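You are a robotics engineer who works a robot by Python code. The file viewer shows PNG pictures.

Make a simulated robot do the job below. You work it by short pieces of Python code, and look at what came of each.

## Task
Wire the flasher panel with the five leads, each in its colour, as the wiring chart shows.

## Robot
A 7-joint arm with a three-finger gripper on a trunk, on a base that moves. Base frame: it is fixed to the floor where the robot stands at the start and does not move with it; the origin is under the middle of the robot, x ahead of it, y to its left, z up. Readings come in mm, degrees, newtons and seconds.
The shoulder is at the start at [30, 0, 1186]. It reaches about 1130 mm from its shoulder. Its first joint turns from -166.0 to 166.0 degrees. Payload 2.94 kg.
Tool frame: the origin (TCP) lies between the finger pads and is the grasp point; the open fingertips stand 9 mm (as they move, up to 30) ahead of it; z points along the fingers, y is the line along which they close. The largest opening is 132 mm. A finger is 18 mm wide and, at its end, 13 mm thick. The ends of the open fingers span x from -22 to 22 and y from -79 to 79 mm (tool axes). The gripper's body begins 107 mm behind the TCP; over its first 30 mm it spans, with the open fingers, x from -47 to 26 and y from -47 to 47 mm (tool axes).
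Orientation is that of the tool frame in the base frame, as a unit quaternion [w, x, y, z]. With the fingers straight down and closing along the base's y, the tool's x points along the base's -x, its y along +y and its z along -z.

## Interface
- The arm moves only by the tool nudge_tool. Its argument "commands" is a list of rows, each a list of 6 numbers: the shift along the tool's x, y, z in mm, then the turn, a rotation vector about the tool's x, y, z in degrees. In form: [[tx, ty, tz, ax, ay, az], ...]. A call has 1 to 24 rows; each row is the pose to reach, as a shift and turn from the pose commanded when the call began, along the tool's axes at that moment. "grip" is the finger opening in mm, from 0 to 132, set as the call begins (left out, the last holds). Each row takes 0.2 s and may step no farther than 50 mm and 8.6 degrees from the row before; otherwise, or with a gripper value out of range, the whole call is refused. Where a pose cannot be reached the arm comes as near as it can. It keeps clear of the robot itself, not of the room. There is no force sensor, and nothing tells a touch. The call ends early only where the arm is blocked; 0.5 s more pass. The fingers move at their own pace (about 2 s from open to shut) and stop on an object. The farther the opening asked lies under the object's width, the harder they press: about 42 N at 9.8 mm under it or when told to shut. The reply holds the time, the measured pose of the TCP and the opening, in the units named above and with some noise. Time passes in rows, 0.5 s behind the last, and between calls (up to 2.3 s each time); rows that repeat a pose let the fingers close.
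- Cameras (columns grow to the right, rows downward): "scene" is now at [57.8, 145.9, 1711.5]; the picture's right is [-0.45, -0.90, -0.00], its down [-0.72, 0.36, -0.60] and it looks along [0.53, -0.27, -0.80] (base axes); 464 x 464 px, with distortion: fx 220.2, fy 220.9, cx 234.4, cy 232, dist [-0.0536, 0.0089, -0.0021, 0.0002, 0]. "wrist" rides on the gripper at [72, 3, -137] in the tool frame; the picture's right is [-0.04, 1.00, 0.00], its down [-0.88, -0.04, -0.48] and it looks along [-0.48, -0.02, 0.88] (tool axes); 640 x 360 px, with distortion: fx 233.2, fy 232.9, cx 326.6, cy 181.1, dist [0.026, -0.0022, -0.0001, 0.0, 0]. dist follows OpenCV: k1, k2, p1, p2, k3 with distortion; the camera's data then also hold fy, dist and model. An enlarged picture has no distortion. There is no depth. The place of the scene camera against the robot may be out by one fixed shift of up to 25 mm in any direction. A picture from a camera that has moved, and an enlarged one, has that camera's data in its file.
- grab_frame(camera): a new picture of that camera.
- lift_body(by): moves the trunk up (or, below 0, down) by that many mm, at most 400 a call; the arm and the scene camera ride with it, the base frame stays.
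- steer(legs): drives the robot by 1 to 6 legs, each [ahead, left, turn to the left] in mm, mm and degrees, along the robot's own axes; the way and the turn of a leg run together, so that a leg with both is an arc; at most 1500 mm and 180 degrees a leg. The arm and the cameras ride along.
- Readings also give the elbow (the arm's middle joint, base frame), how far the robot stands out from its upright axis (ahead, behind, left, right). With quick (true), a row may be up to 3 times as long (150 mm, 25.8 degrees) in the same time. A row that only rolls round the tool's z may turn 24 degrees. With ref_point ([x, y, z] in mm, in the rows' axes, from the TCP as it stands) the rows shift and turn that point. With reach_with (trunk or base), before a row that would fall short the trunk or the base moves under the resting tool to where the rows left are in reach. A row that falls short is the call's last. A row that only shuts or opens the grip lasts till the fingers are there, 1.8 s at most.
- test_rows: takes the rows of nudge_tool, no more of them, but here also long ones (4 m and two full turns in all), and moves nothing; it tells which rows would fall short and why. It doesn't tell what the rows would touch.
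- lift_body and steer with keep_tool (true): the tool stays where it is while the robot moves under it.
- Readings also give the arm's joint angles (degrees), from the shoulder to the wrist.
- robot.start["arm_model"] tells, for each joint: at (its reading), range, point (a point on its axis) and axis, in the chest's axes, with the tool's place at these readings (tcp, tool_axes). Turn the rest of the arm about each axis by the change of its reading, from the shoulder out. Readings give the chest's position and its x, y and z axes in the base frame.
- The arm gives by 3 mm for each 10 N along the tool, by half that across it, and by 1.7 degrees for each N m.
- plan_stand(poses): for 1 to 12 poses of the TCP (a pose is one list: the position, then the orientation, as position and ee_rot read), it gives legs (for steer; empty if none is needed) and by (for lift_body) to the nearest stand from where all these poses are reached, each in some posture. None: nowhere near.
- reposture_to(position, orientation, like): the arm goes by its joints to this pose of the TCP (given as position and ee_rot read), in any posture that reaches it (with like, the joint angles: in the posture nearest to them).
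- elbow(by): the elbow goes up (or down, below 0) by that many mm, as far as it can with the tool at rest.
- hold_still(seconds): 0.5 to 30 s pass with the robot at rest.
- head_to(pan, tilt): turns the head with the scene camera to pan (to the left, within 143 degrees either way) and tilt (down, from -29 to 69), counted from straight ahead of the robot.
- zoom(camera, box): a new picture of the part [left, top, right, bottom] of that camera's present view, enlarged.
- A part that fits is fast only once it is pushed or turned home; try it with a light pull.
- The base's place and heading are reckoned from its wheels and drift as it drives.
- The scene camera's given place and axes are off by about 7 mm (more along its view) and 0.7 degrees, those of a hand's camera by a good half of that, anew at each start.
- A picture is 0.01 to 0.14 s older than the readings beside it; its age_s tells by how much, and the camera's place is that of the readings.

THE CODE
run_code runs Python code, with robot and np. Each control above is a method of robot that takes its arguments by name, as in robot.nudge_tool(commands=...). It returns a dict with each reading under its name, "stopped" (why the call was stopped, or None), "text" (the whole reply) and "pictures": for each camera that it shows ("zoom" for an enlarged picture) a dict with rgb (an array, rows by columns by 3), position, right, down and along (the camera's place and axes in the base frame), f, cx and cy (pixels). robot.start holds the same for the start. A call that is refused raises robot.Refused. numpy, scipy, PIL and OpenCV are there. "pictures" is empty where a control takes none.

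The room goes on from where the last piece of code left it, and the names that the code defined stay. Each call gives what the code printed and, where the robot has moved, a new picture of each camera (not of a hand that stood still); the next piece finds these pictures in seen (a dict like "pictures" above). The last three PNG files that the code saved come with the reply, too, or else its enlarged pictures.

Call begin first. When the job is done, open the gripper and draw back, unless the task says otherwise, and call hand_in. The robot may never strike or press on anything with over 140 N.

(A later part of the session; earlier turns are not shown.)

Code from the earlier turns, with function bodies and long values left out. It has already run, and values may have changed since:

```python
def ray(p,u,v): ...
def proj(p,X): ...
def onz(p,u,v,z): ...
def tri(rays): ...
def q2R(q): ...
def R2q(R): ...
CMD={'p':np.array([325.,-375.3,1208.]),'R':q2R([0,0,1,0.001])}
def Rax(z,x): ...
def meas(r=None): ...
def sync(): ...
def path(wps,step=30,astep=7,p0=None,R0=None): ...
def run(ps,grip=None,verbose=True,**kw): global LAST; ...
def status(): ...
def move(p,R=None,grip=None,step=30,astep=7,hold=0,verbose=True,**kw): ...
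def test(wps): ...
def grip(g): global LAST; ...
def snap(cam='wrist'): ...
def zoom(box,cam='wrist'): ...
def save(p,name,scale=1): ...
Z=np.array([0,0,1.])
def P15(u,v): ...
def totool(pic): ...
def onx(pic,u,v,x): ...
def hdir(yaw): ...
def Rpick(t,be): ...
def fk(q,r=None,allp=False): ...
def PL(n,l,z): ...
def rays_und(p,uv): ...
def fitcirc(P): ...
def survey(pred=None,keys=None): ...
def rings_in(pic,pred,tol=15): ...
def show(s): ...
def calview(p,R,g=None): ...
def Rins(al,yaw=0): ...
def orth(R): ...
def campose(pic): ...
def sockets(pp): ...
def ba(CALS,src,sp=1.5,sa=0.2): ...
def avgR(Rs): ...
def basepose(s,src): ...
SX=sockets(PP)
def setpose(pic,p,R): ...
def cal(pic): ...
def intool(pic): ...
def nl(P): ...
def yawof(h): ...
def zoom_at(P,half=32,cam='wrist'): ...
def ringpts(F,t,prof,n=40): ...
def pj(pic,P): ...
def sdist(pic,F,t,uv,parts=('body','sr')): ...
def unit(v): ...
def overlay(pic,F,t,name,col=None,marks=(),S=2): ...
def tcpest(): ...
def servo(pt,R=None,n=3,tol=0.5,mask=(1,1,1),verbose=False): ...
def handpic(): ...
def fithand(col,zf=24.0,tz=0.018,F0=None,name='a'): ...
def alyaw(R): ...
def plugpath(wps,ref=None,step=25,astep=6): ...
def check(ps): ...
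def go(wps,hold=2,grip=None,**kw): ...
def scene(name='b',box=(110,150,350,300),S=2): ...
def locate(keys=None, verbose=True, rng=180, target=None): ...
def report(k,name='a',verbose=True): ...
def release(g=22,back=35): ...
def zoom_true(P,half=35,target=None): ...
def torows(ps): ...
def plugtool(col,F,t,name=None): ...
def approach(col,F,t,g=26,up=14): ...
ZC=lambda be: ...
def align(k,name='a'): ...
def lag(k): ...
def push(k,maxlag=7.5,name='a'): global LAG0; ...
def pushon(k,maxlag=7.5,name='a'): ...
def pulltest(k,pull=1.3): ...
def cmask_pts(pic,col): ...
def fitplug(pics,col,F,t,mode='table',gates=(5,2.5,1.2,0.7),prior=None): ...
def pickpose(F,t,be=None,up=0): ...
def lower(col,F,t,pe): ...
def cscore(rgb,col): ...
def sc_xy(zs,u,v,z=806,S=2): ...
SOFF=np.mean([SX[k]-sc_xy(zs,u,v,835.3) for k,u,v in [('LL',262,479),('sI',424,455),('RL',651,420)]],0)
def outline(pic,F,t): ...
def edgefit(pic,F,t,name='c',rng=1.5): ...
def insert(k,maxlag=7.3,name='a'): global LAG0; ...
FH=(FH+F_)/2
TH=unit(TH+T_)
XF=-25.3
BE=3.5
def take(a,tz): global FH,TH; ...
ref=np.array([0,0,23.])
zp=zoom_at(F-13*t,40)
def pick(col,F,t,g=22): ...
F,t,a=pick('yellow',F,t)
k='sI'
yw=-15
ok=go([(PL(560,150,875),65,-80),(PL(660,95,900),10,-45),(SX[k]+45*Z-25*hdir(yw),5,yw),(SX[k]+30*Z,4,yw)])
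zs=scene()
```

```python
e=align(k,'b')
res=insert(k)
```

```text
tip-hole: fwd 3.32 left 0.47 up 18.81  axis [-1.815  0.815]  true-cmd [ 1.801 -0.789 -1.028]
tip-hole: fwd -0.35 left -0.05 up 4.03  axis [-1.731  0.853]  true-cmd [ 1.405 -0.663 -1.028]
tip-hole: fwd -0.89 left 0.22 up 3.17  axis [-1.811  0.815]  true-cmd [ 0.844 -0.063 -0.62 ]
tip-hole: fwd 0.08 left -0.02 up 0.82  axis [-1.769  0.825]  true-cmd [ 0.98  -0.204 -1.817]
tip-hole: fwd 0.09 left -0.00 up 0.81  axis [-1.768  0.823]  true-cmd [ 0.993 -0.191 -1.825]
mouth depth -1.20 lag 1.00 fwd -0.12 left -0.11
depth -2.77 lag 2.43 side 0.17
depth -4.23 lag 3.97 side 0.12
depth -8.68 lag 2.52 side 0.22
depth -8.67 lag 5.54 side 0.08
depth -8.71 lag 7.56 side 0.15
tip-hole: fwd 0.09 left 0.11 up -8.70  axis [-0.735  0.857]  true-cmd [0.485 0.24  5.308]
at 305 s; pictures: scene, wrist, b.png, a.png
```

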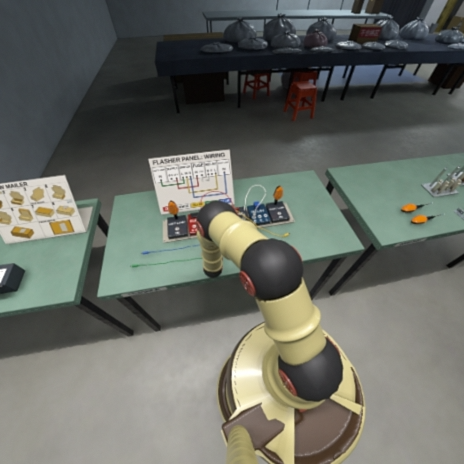

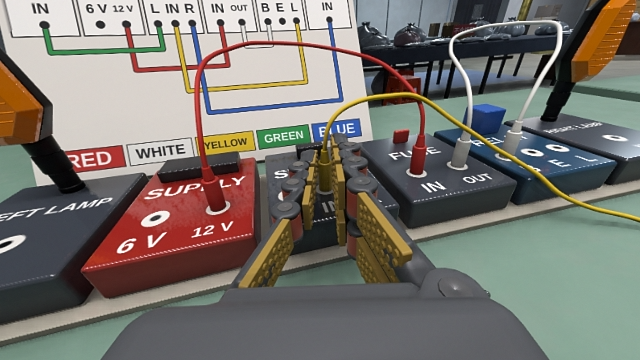

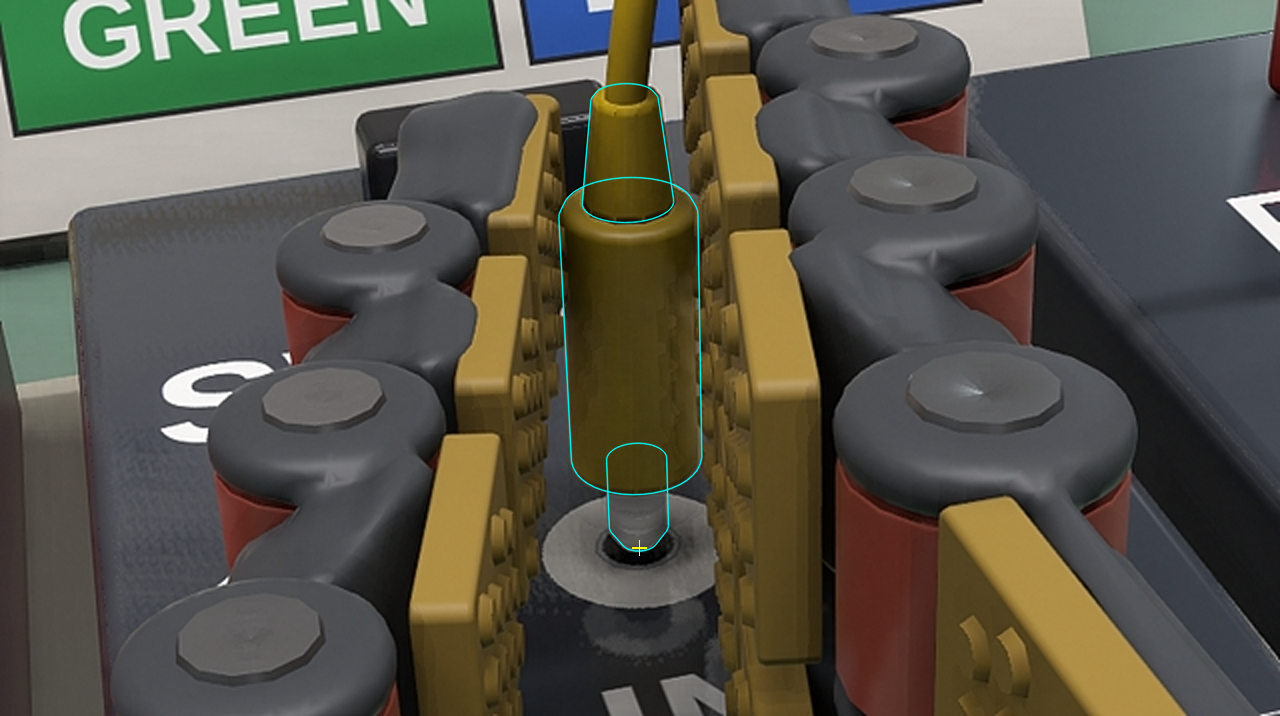

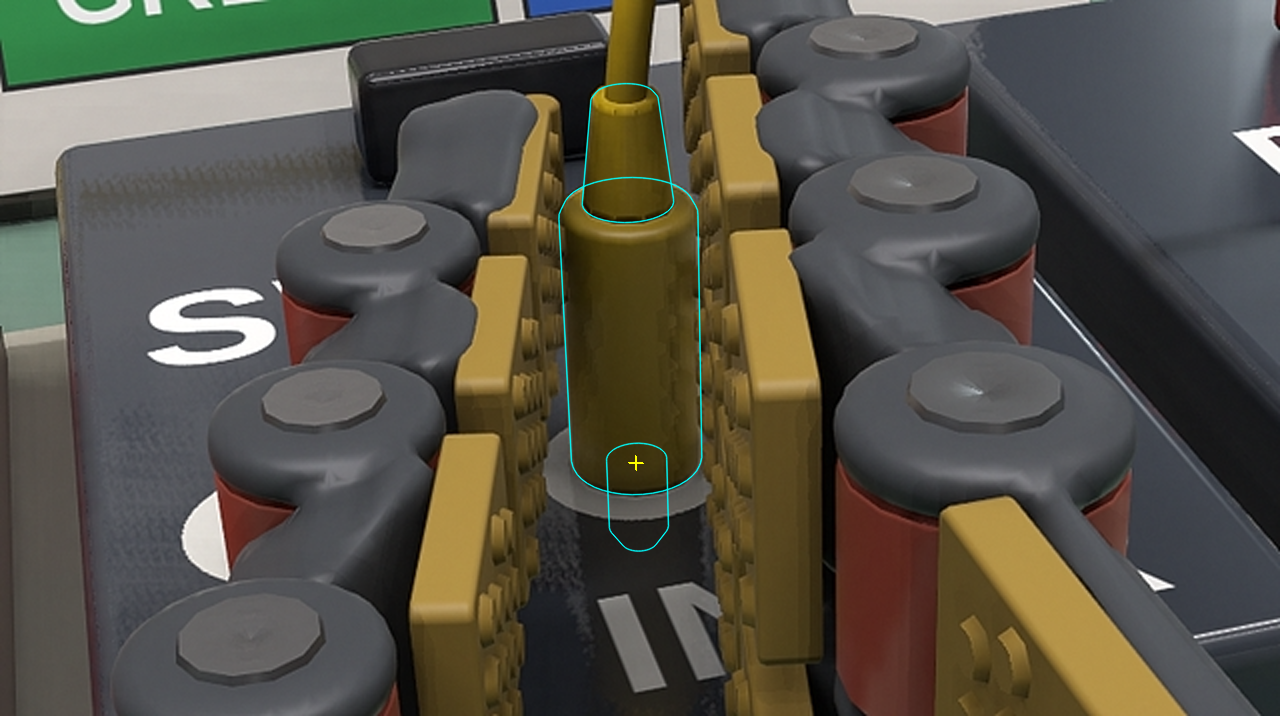

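```python
F=sc_xy(zs,688,497)+SOFF;t=unit(sc_xy(zs,688,497)-sc_xy(zs,670,505));print(nl(F),yawof(t))
if pulltest(k)<0.5:
    release(20)
    go([(PL(670,120,900),10,-25),(PL(610,110,930),30,-55),(PL(570,50,940),90,-100),(PL(570,-120,930),90,-190),(F+65*Z,92,yawof(-t)-360)],grip=28)
zs=scene()
```

```text
[ 625.17  -254.303  805.964] -75.41129972501446
pull: depth -8.71 -> -8.59 lag -1.19
pos [732.1 -86.8 862.3] err [ 0.757 -3.048 -2.334] aerr [-0.029  0.027 -0.172] open 20.6 J [-5.5, 46.5, 52.3, 74.5, -144.9, 80.6, -3.7] t 307.3
pos [702.7 -68.1 876.8] err [ 1.969 -1.316  0.666] aerr [ 0.017  0.182 -0.014] open 20.6 J [-8.1, 42.7, 54.5, 78.9, -142.5, 83.0, -2.3] t 309.4
pos [ 545.5 -374.1  894.5] err [ 0.687 -1.93   0.423] aerr [-0.025 -0.235 -0.098] open 28.3 J [35.5, 34.0, 27.4, 81.2, -2.4, 35.8, 56.0] t 321.5
at 322 s; pictures: scene, wrist, b.png
```

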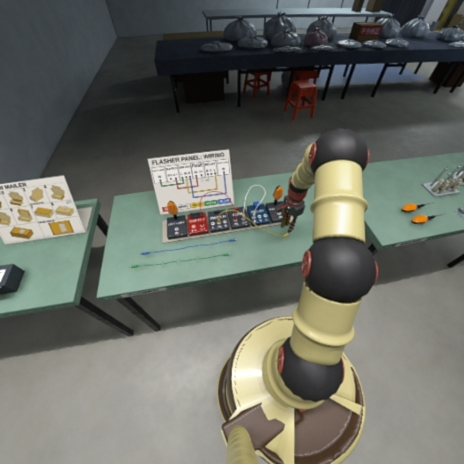

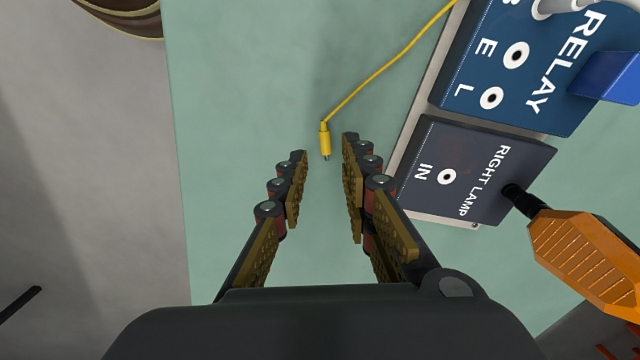

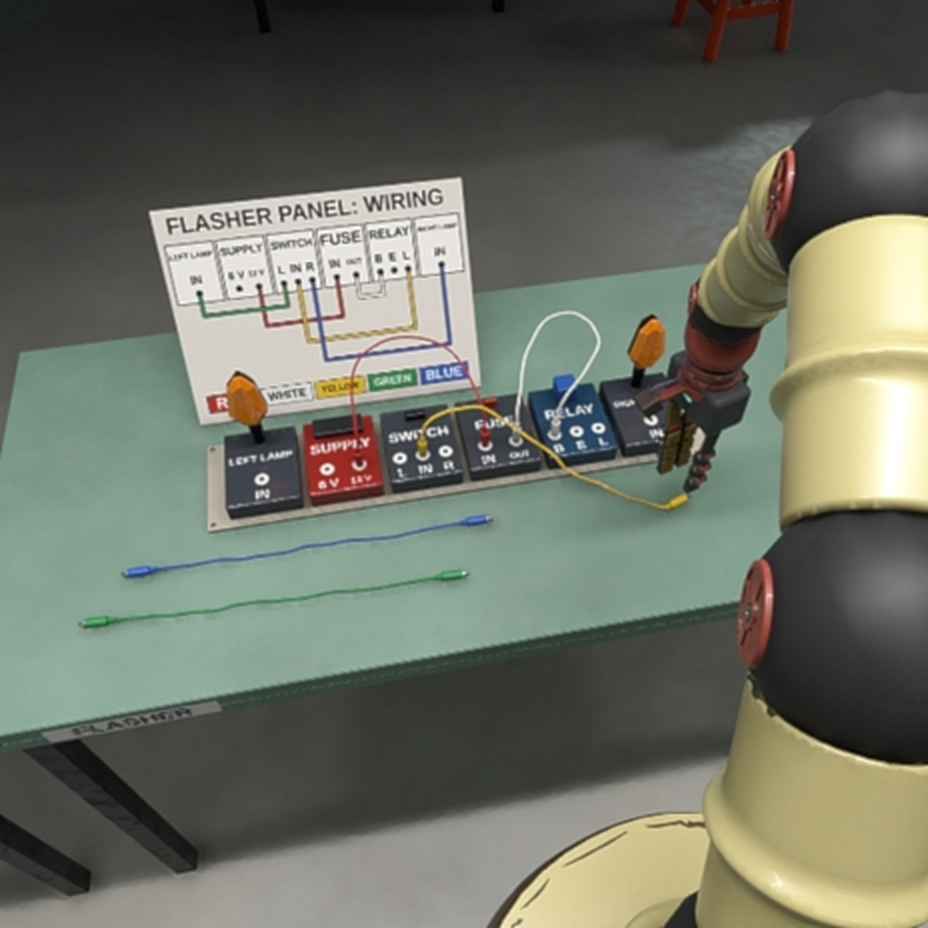

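```python
f=cal(snap());F=onz(f,326,155,806);t=unit(F-onz(f,325,131,806))
zp=zoom_at(F-18*t,45);F,t=fitplug(zp,'yellow',F,t);print(nl(F),yawof(t))
cy=yawof(onz(f,365,84,803)-(F-36*t));print('cable yaw',cy)
def straighten(col,F,t,cy,shift=np.zeros(3)):
    global XF,BE
    XF=-11.0;BE=1.0
    p,R=pickpose(F,t,up=22); move(p,R,grip=22,step=15,hold=1,verbose=False)
    F,t,a,pe=plugtool(col,F,t)
    p,R=pickpose(F,t,up=0); move(p+(CMD['p']-pe),R,step=8,hold=1,verbose=False)
    pe,Re=tcpest();a=Re.T@(F-pe);print(a,pe[2])
    grip(6)
    ref=a+np.array([36,0,0]);Pr=CMD['p']+CMD['R']@ref;al,yw=alyaw(CMD['R']);cy=cy+360*np.round((yw-cy)/360)
    go([(Pr+2*Z,al,yw),(Pr+2*Z+shift,al,cy),(Pr+0.3*Z+shift,al,cy)],ref=ref,hold=1)
    grip(19)
    XF=-25.3;BE=3.5
    pe,Re=tcpest();F=pe+Re@np.array([a[0],0,a[2]]);F[2]=806;t=unit(-Re[:,0]*[1,1,0])
    p,R=pickpose(F,t,up=2.5);move(CMD['p']+2*Z,verbose=False);move(p+(CMD['p']-2*Z-pe),R,step=5,hold=1,verbose=False)
    pe,Re=tcpest();a,tt=edgefit(handpic(),Re.T@(F-pe),Re.T@t,'b',2.5)
    return pe+Re@a,t,pe
F,t,pe=straighten('yellow',F,t,cy)
```

```text
fit n [221] rms 0.077 bias 0.34 | [ 627.11  -252.293  806.   ] -72.36606668888842
cable yaw 52.01651291998283
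fit n [293] rms 0.136 bias 0.55 | plug [ 625.84  -251.472  806.   ] yaw -72.7 in tool [-8.212 -1.835 44.67 ] [-1.    -0.003  0.02 ] tcp z 850.5
[-11.237  -0.065  24.044] 829.8251102999062
pos [ 546.7 -384.1  829.8] err [ 1.898 -1.182 -0.772] aerr [-0.062  0.272  0.197] open 12.0 J [36.5, 41.1, 28.3, 76.7, -1.4, 33.1, 51.3] t 325.8
pos [ 525.  -375.3  831.2] err [ 0.794 -1.636  0.328] aerr [ 0.17   0.149 -0.206] open 12.0 J [36.9, 38.6, 30.1, 79.2, -1.5, 32.2, 106.5] t 328.5
pos [ 525.  -375.2  831.4] err [ 0.794 -1.536  0.528] aerr [-0.158  0.399 -0.205] open 18.7 J [36.6, 38.6, 30.1, 79.2, -2.4, 32.2, 107.5] t 329.3
edge fit [-25.08    0.786  28.972] [-0.998  0.01   0.065]
at 331 s; pictures: scene, wrist, b.png
```

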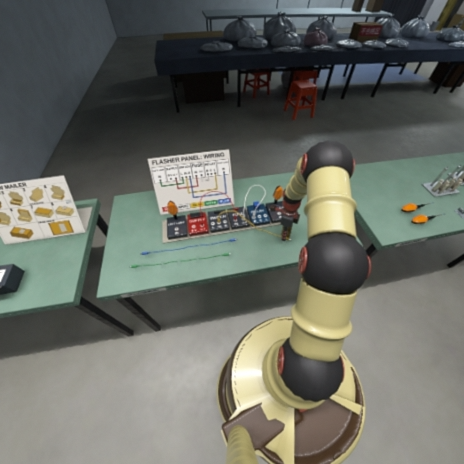

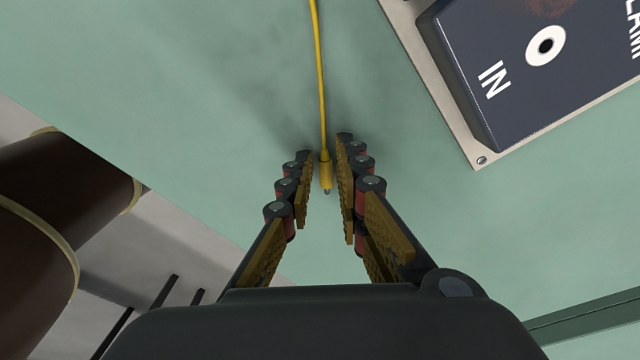

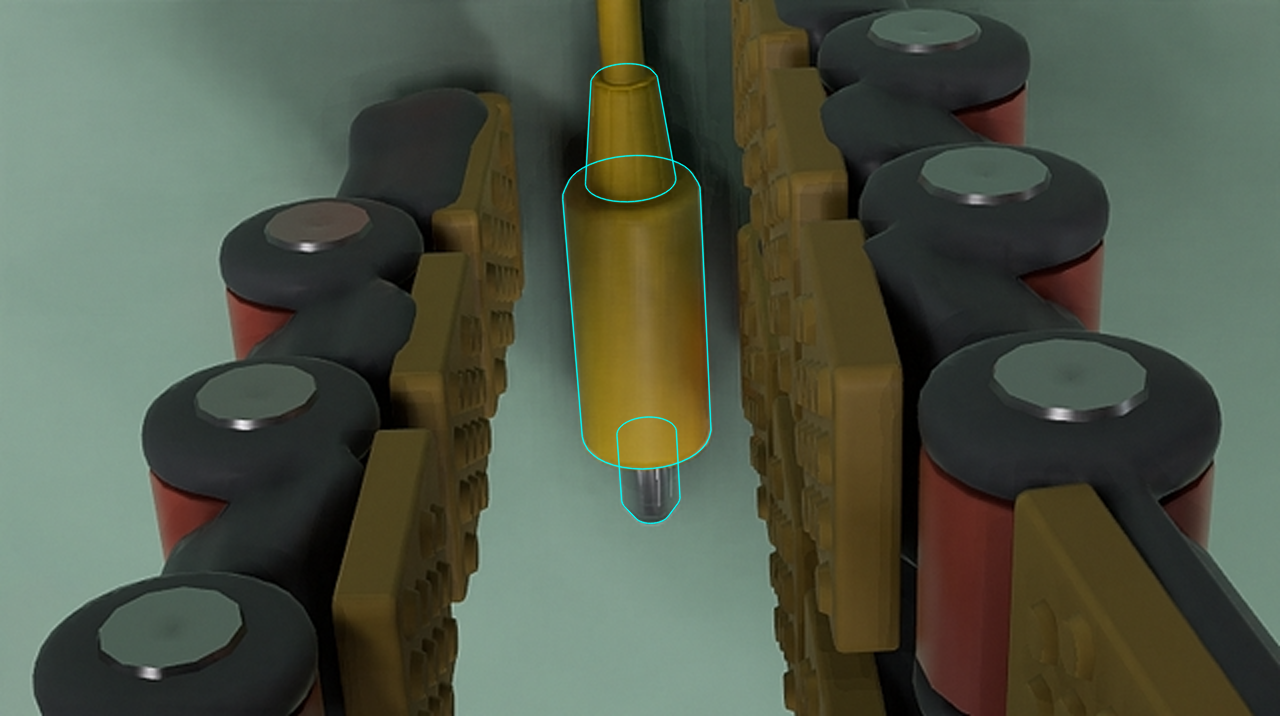

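```python
def finish_pick(F,t,pe):
    pt,R=pickpose(F*[1,1,0]+806*Z,t)
    move(CMD['p']+(pt-pe)-0.5*Z,R,step=4,hold=1,verbose=False)
    pe,Re=tcpest();a,tt=edgefit(handpic(),Re.T@(F-pe),Re.T@t,None,2.5);print('tcp z',pe[2])
    if pe[2]>ZC(BE)+0.6:
        move(CMD['p']-(pe[2]-ZC(BE)+0.3)*Z,hold=1,verbose=False);pe,Re=tcpest();a,tt=edgefit(handpic(),Re.T@(F-pe),Re.T@t,None,2.5);print('tcp z',pe[2])
    if -27.8<a[0]<-24.3 and abs(a[1])<2.5:
        a[2]=np.clip(a[2],25.0,26.5);take(a,np.sin(np.radians(BE))-0.02);return True
    return False
k='rL';yw=15
if finish_pick(F,t,pe):
    ok=go([(PL(630,-215,870),70,45),(PL(690,-185,895),45,28),(SX[k]+55*Z-20*hdir(yw),25,yw),(SX[k]+30*Z,4,yw)])
    if ok:
        F_,T_=edgefit(handpic(),FH,TH,None,1.0);e=report(k)
zs=scene()
```

```text
edge fit [-24.762   0.285  25.895] [-0.998  0.009  0.065]
tcp z 830.2357837361392
pos [ 538.3 -366.2  830.7] err [ 1.987 -0.925  0.525] aerr [-0.197  0.186 -0.058] open 11.7 J [34.4, 39.6, 29.7, 78.0, -6.1, 33.8, 112.9] t 332.4
pos [ 538.3 -365.7  830.7] err [ 1.987 -0.425  0.525] aerr [-0.089  0.223 -0.061] open 11.7 J [34.4, 39.6, 29.7, 77.9, -6.1, 33.9, 112.9] t 333.3
edge fit [-25.734   0.026  25.895] [-0.999 -0.007  0.041]
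pos [ 665.7 -339.4  891.1] err [-0.135 -0.464 -0.777] aerr [-0.048  0.458  0.056] open 11.7 J [43.1, 35.0, 71.4, 55.3, 133.5, 73.0, 13.0] t 339.3
edge fit [-25.708  -0.09   25.895] [-0.999 -0.015  0.041]
rings ['RL', 'sR', 'sL'] corr [-0.121  0.174  0.168  0.012 -0.004 -0.023] cost 0.1
tip-hole: fwd 1.04 left -0.03 up 18.93  axis [-2.011  0.361]  true-cmd [-0.306 -0.042 -1.056]
at 339 s; pictures: scene, wrist, c.png, a.png, b.png
```

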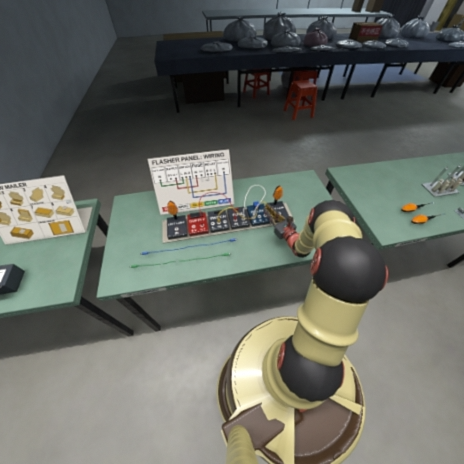

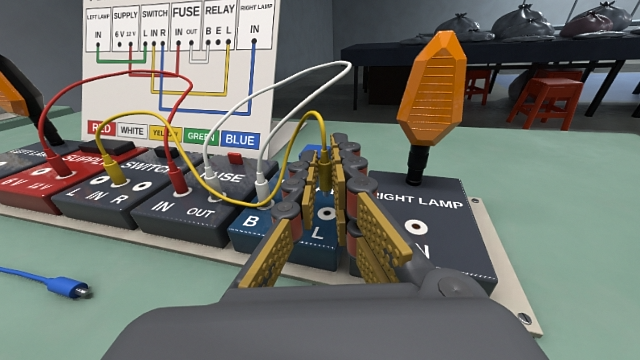

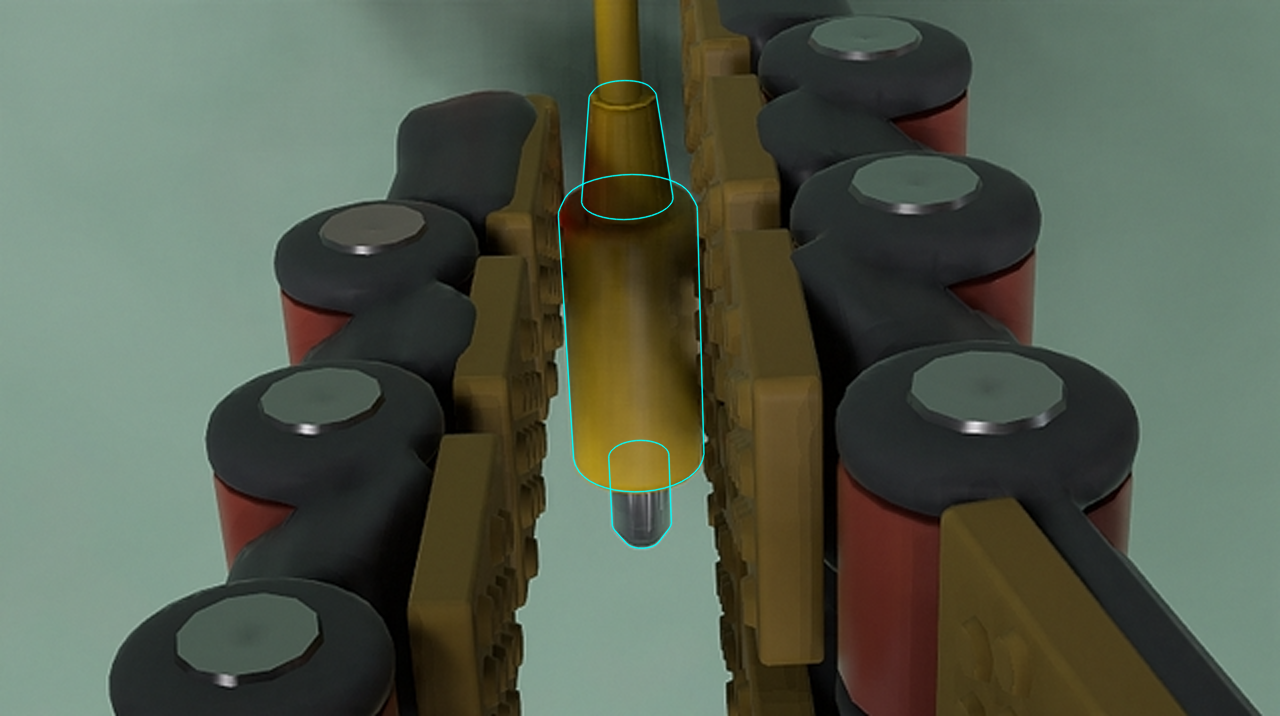

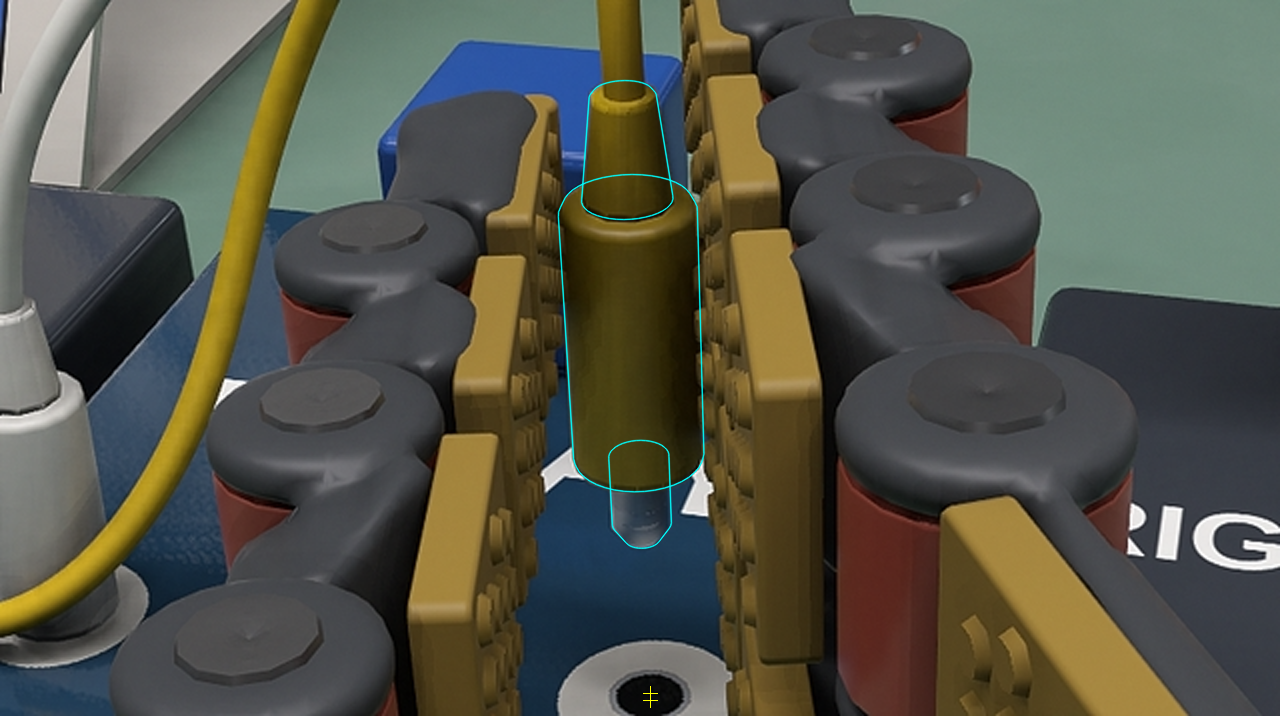

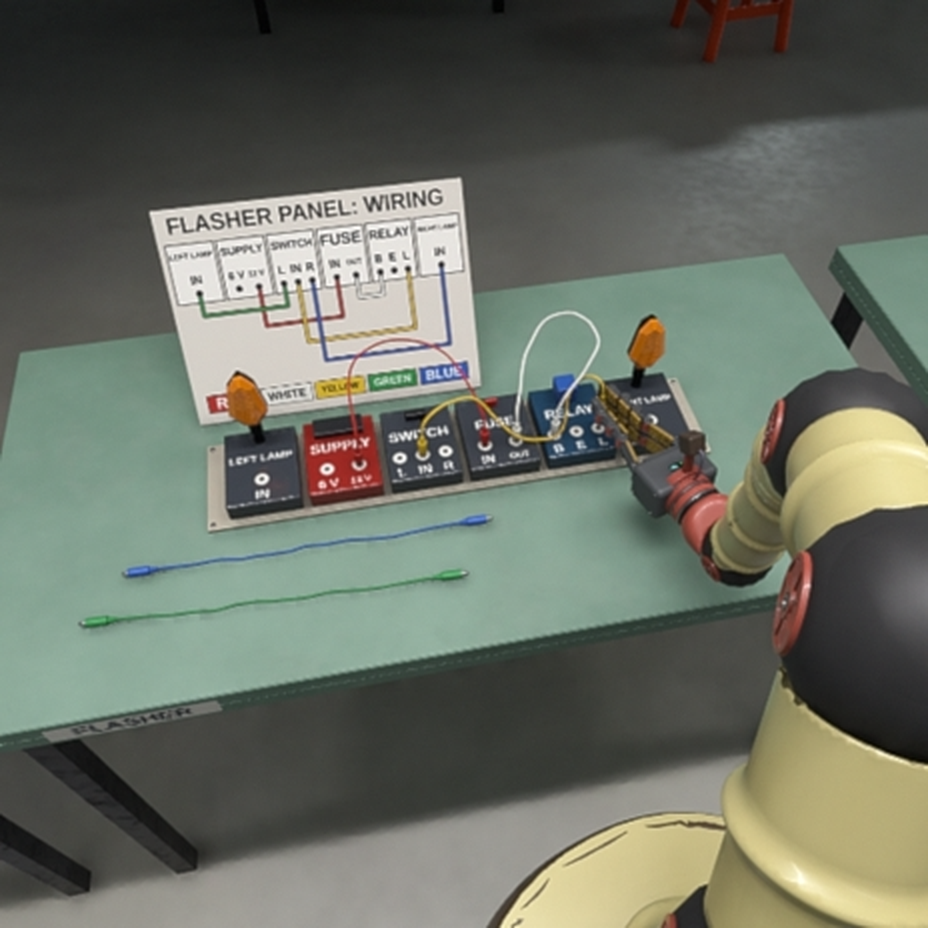

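```python
FH=(FH+F_)/2;TH=unit(TH+T_)
e=align(k,'b')
res=insert(k)
```

```text
tip-hole: fwd 1.04 left 0.06 up 18.95  axis [-2.011  0.566]  true-cmd [-0.305 -0.043 -1.058]
tip-hole: fwd 0.84 left -0.73 up 5.65  axis [-2.084  0.579]  true-cmd [ 0.595 -0.777  0.62 ]
tip-hole: fwd -0.54 left 0.56 up 2.05  axis [-2.017  0.548]  true-cmd [-0.129 -0.076 -0.159]
tip-hole: fwd 0.53 left -0.43 up 2.27  axis [-1.925  0.516]  true-cmd [ 0.429 -0.584  0.072]
tip-hole: fwd -0.26 left 0.10 up 1.45  axis [-1.961  0.519]  true-cmd [ 0.11  -0.416 -0.06 ]
tip-hole: fwd -0.26 left 0.10 up 1.46  axis [-1.961  0.518]  true-cmd [ 0.107 -0.413 -0.057]
mouth depth -1.13 lag 1.07 fwd -0.32 left 0.04
depth -3.05 lag 2.15 side 0.27
depth -4.15 lag 4.06 side 0.30
depth -8.07 lag 3.13 side 0.12
depth -8.62 lag 5.58 side 0.11
depth -8.62 lag 7.60 side 0.09
tip-hole: fwd -0.07 left -0.05 up -8.63  axis [-0.878  0.384]  true-cmd [-0.382 -0.577  7.079]
at 345 s; pictures: scene, wrist, b.png, a.png
```

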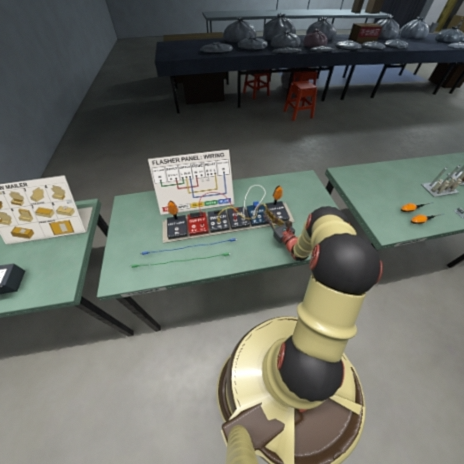

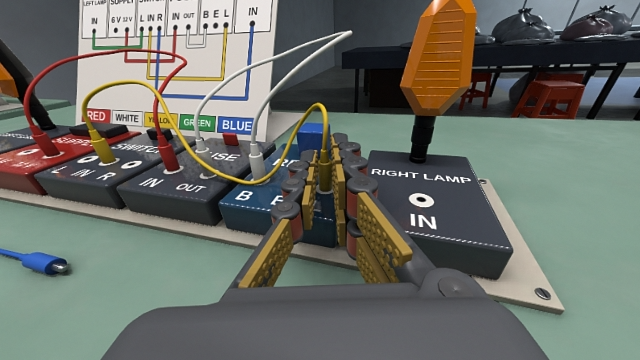

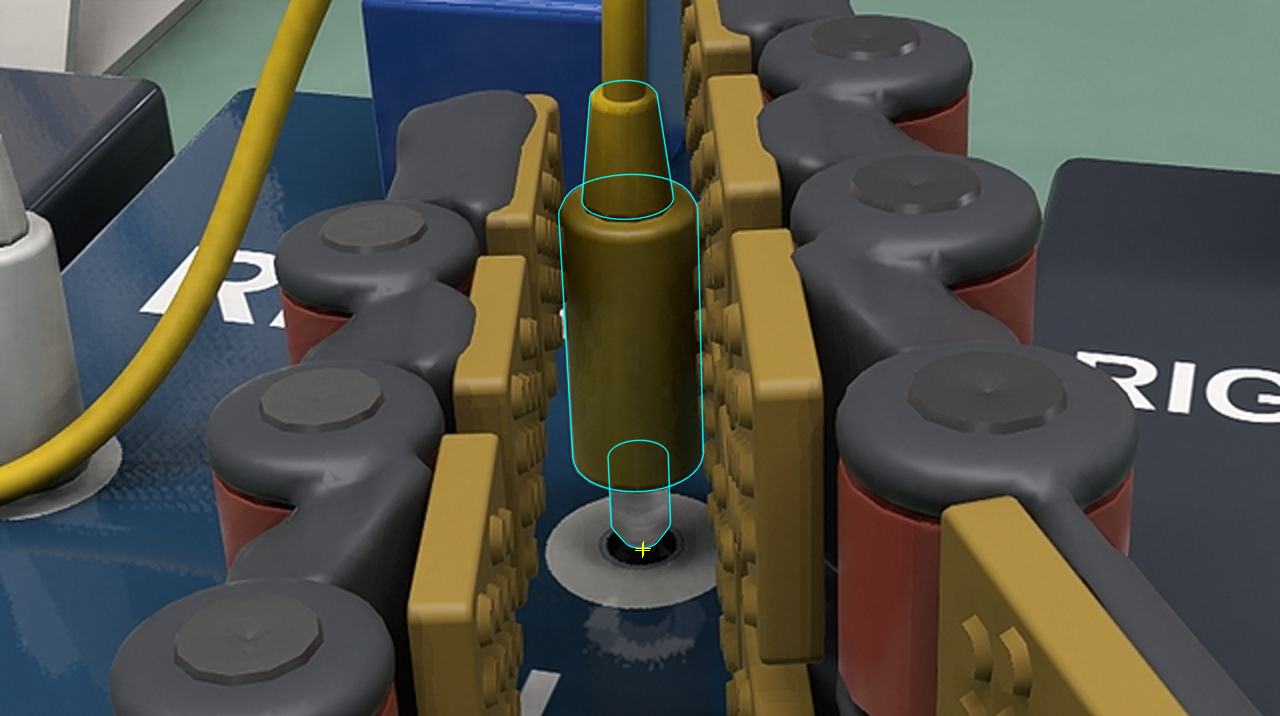

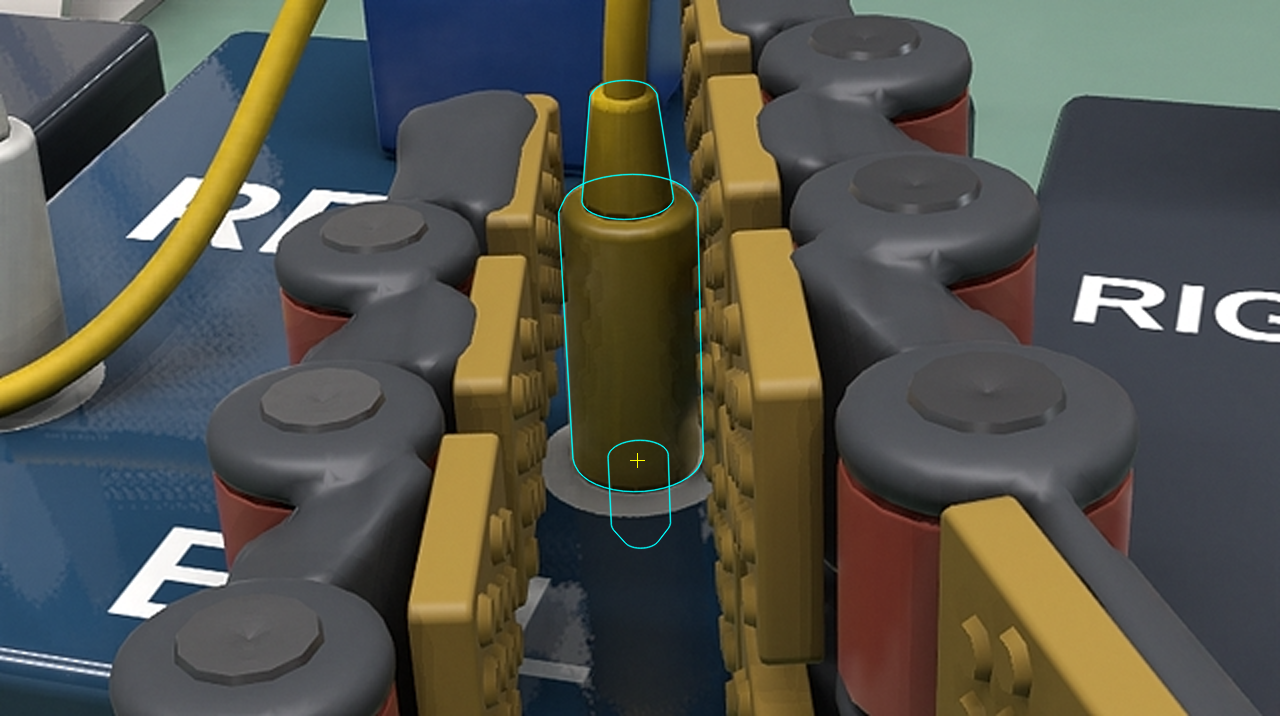

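```python
hp=handpic()
for n,u,v,xx in [('S distal',400,130,7),('S kn1',277,260,10),('S kn2',207,440,10),('S kn3',112,680,10),('B kn1',970,65,23),('B kn2',1038,222,23),('B kn3',1137,425,23)]:
    print(n,onx(hp,u/2-.25,v/2-.25,xx))
if pulltest(k)<0.5:
    release(20)
    go([(PL(660,-190,900),10,15),(PL(600,-100,920),45,50),(PL(577,50,870),93.5,90)],grip=28)
for yw in (17,19,21,24):
    print(yw,check(plugpath([(PL(590,70,875),65,80),(PL(670,100,900),10,45),(SX['sL']+40*Z-25*hdir(yw),5,yw),(SX['sL']-5*Z,4,yw),(SX['sL']+10*Z-35*hdir(yw),4,yw)])))
zs=scene()
```

```text
S distal [  7.    -18.589  25.732]
S kn1 [ 10.    -24.158  -5.901]
S kn2 [ 10.    -24.808 -31.687]
S kn3 [ 10.    -25.519 -56.438]
B kn1 [23.    24.547 -7.493]
B kn2 [ 23.     25.002 -33.36 ]
B kn3 [ 23.     25.938 -57.139]
pull: depth -8.63 -> -8.57 lag -1.25
pos [ 664.5 -338.2  863.9] err [0.418 0.309 1.109] aerr [0.038 0.213 0.133] open 19.7 J [43.2, 39.9, 70.6, 52.3, 133.5, 74.1, 12.2] t 347.9
pos [ 630.4 -340.6  875.1] err [ 1.313 -1.481  0.809] aerr [0.038 0.135 0.134] open 19.7 J [46.1, 35.5, 73.0, 56.6, 131.1, 76.1, 11.1] t 349.9
pos [579.5 -65.8 890.8] err [ 1.152 -0.36  -1.629] aerr [-0.194 -0.163 -0.053] open 27.6 J [5.2, 21.8, 39.1, 87.7, -6.7, 31.7, 104.6] t 356.5
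17 True
19 True
21 True
24 True
at 357 s; pictures: scene, wrist, b.png
```

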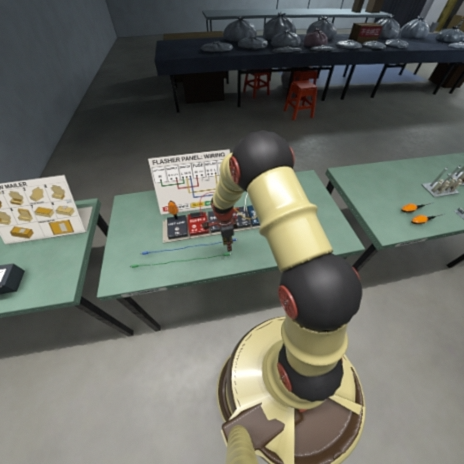

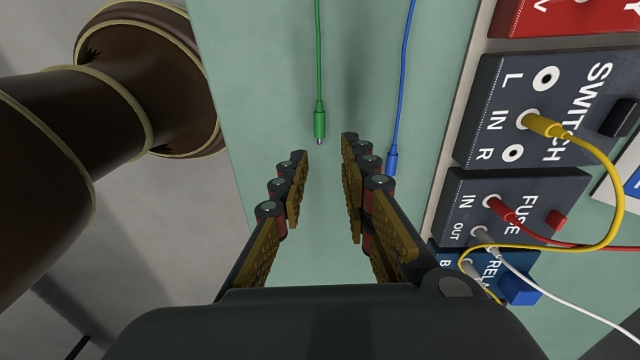

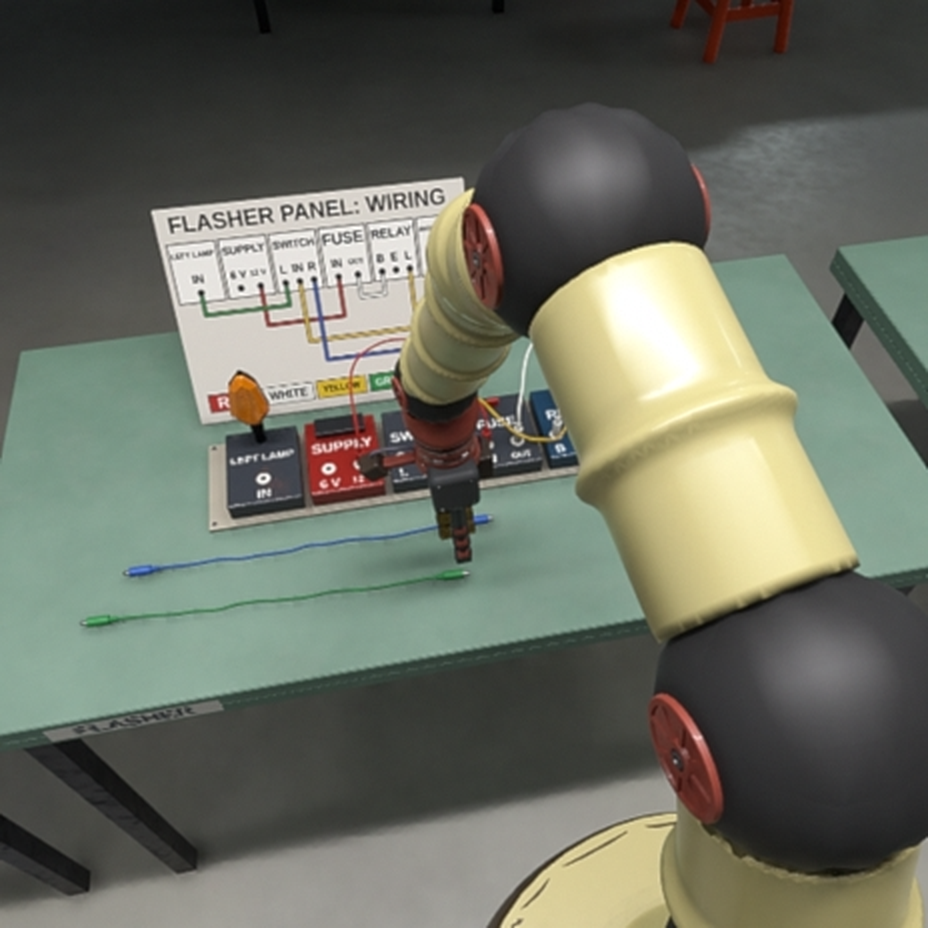

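```python
f=cal(snap());F=onz(f,319,136,806);t=unit(F-onz(f,319,112,806))
zp=zoom_at(F-13*t,35);F,t=fitplug(zp,'green',F,t);print(nl(F),yawof(t))
F,t,a=pick('green',F,t)
k='sL';yw=19
if -27.8<a[0]<-24.3 and abs(a[1])<2.5:
    a[2]=np.clip(a[2],25.0,26.5);take(a,np.sin(np.radians(BE))-0.02)
    ok=go([(PL(590,80,875),65,80),(PL(670,115,900),10,45),(SX[k]+45*Z-25*hdir(yw),5,yw),(SX[k]+30*Z-25*hdir(yw),4,yw)])
    if ok:
        F_,T_=edgefit(handpic(),FH,TH,None,1.0);e=report(k)
zs=scene()
```

```text
fit n [304] rms 0.054 bias 0.2 | [571.847  72.371 806.   ] -93.44334062848277
fit n [280] rms 0.065 bias 0.24 | plug [572.206  71.807 806.   ] yaw -93.5 in tool [-24.609   0.889  48.007] [-0.998 -0.002  0.06 ] tcp z 852.45
edge fit [-23.523  -0.805  29.067] [-0.998  0.     0.06 ]
edge fit [-26.15    0.09   26.297] [-0.998 -0.     0.061]
tcp z 830.5825140578194
pos [579.3 -40.6 830.7] err [-1.119  1.235 -1.235] aerr [0.19  0.339 0.106] open 11.3 J [2.8, 28.0, 41.1, 84.1, -7.0, 27.8, 110.9] t 360.4
pos [579.6 -40.8 830.5] err [-0.819  1.035 -1.435] aerr [-0.18   0.063 -0.043] open 11.3 J [2.7, 27.9, 41.2, 84.1, -7.5, 27.6, 111.3] t 361.2
edge fit [-26.313   0.034  26.297] [-0.999 -0.007  0.041]
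pos [713.8 -70.5 890.9] err [-0.474 -2.225 -0.977] aerr [-0.082  0.131 -0.216] open 11.3 J [12.6, 28.3, 76.8, 64.8, 162.0, 76.5, 3.0] t 367.8
edge fit [-26.23   -0.182  26.297] [-0.999 -0.02   0.041]
rings ['6', 'LL'] corr [ 0.344  0.826 -0.479 -0.011  0.02  -0.033] cost 0.6
tip-hole: fwd -23.45 left -1.56 up 17.52  axis [-1.82   0.293]  true-cmd [-0.162 -1.409 -1.938]
at 368 s; pictures: scene, wrist, c.png, a.png, b.png
```

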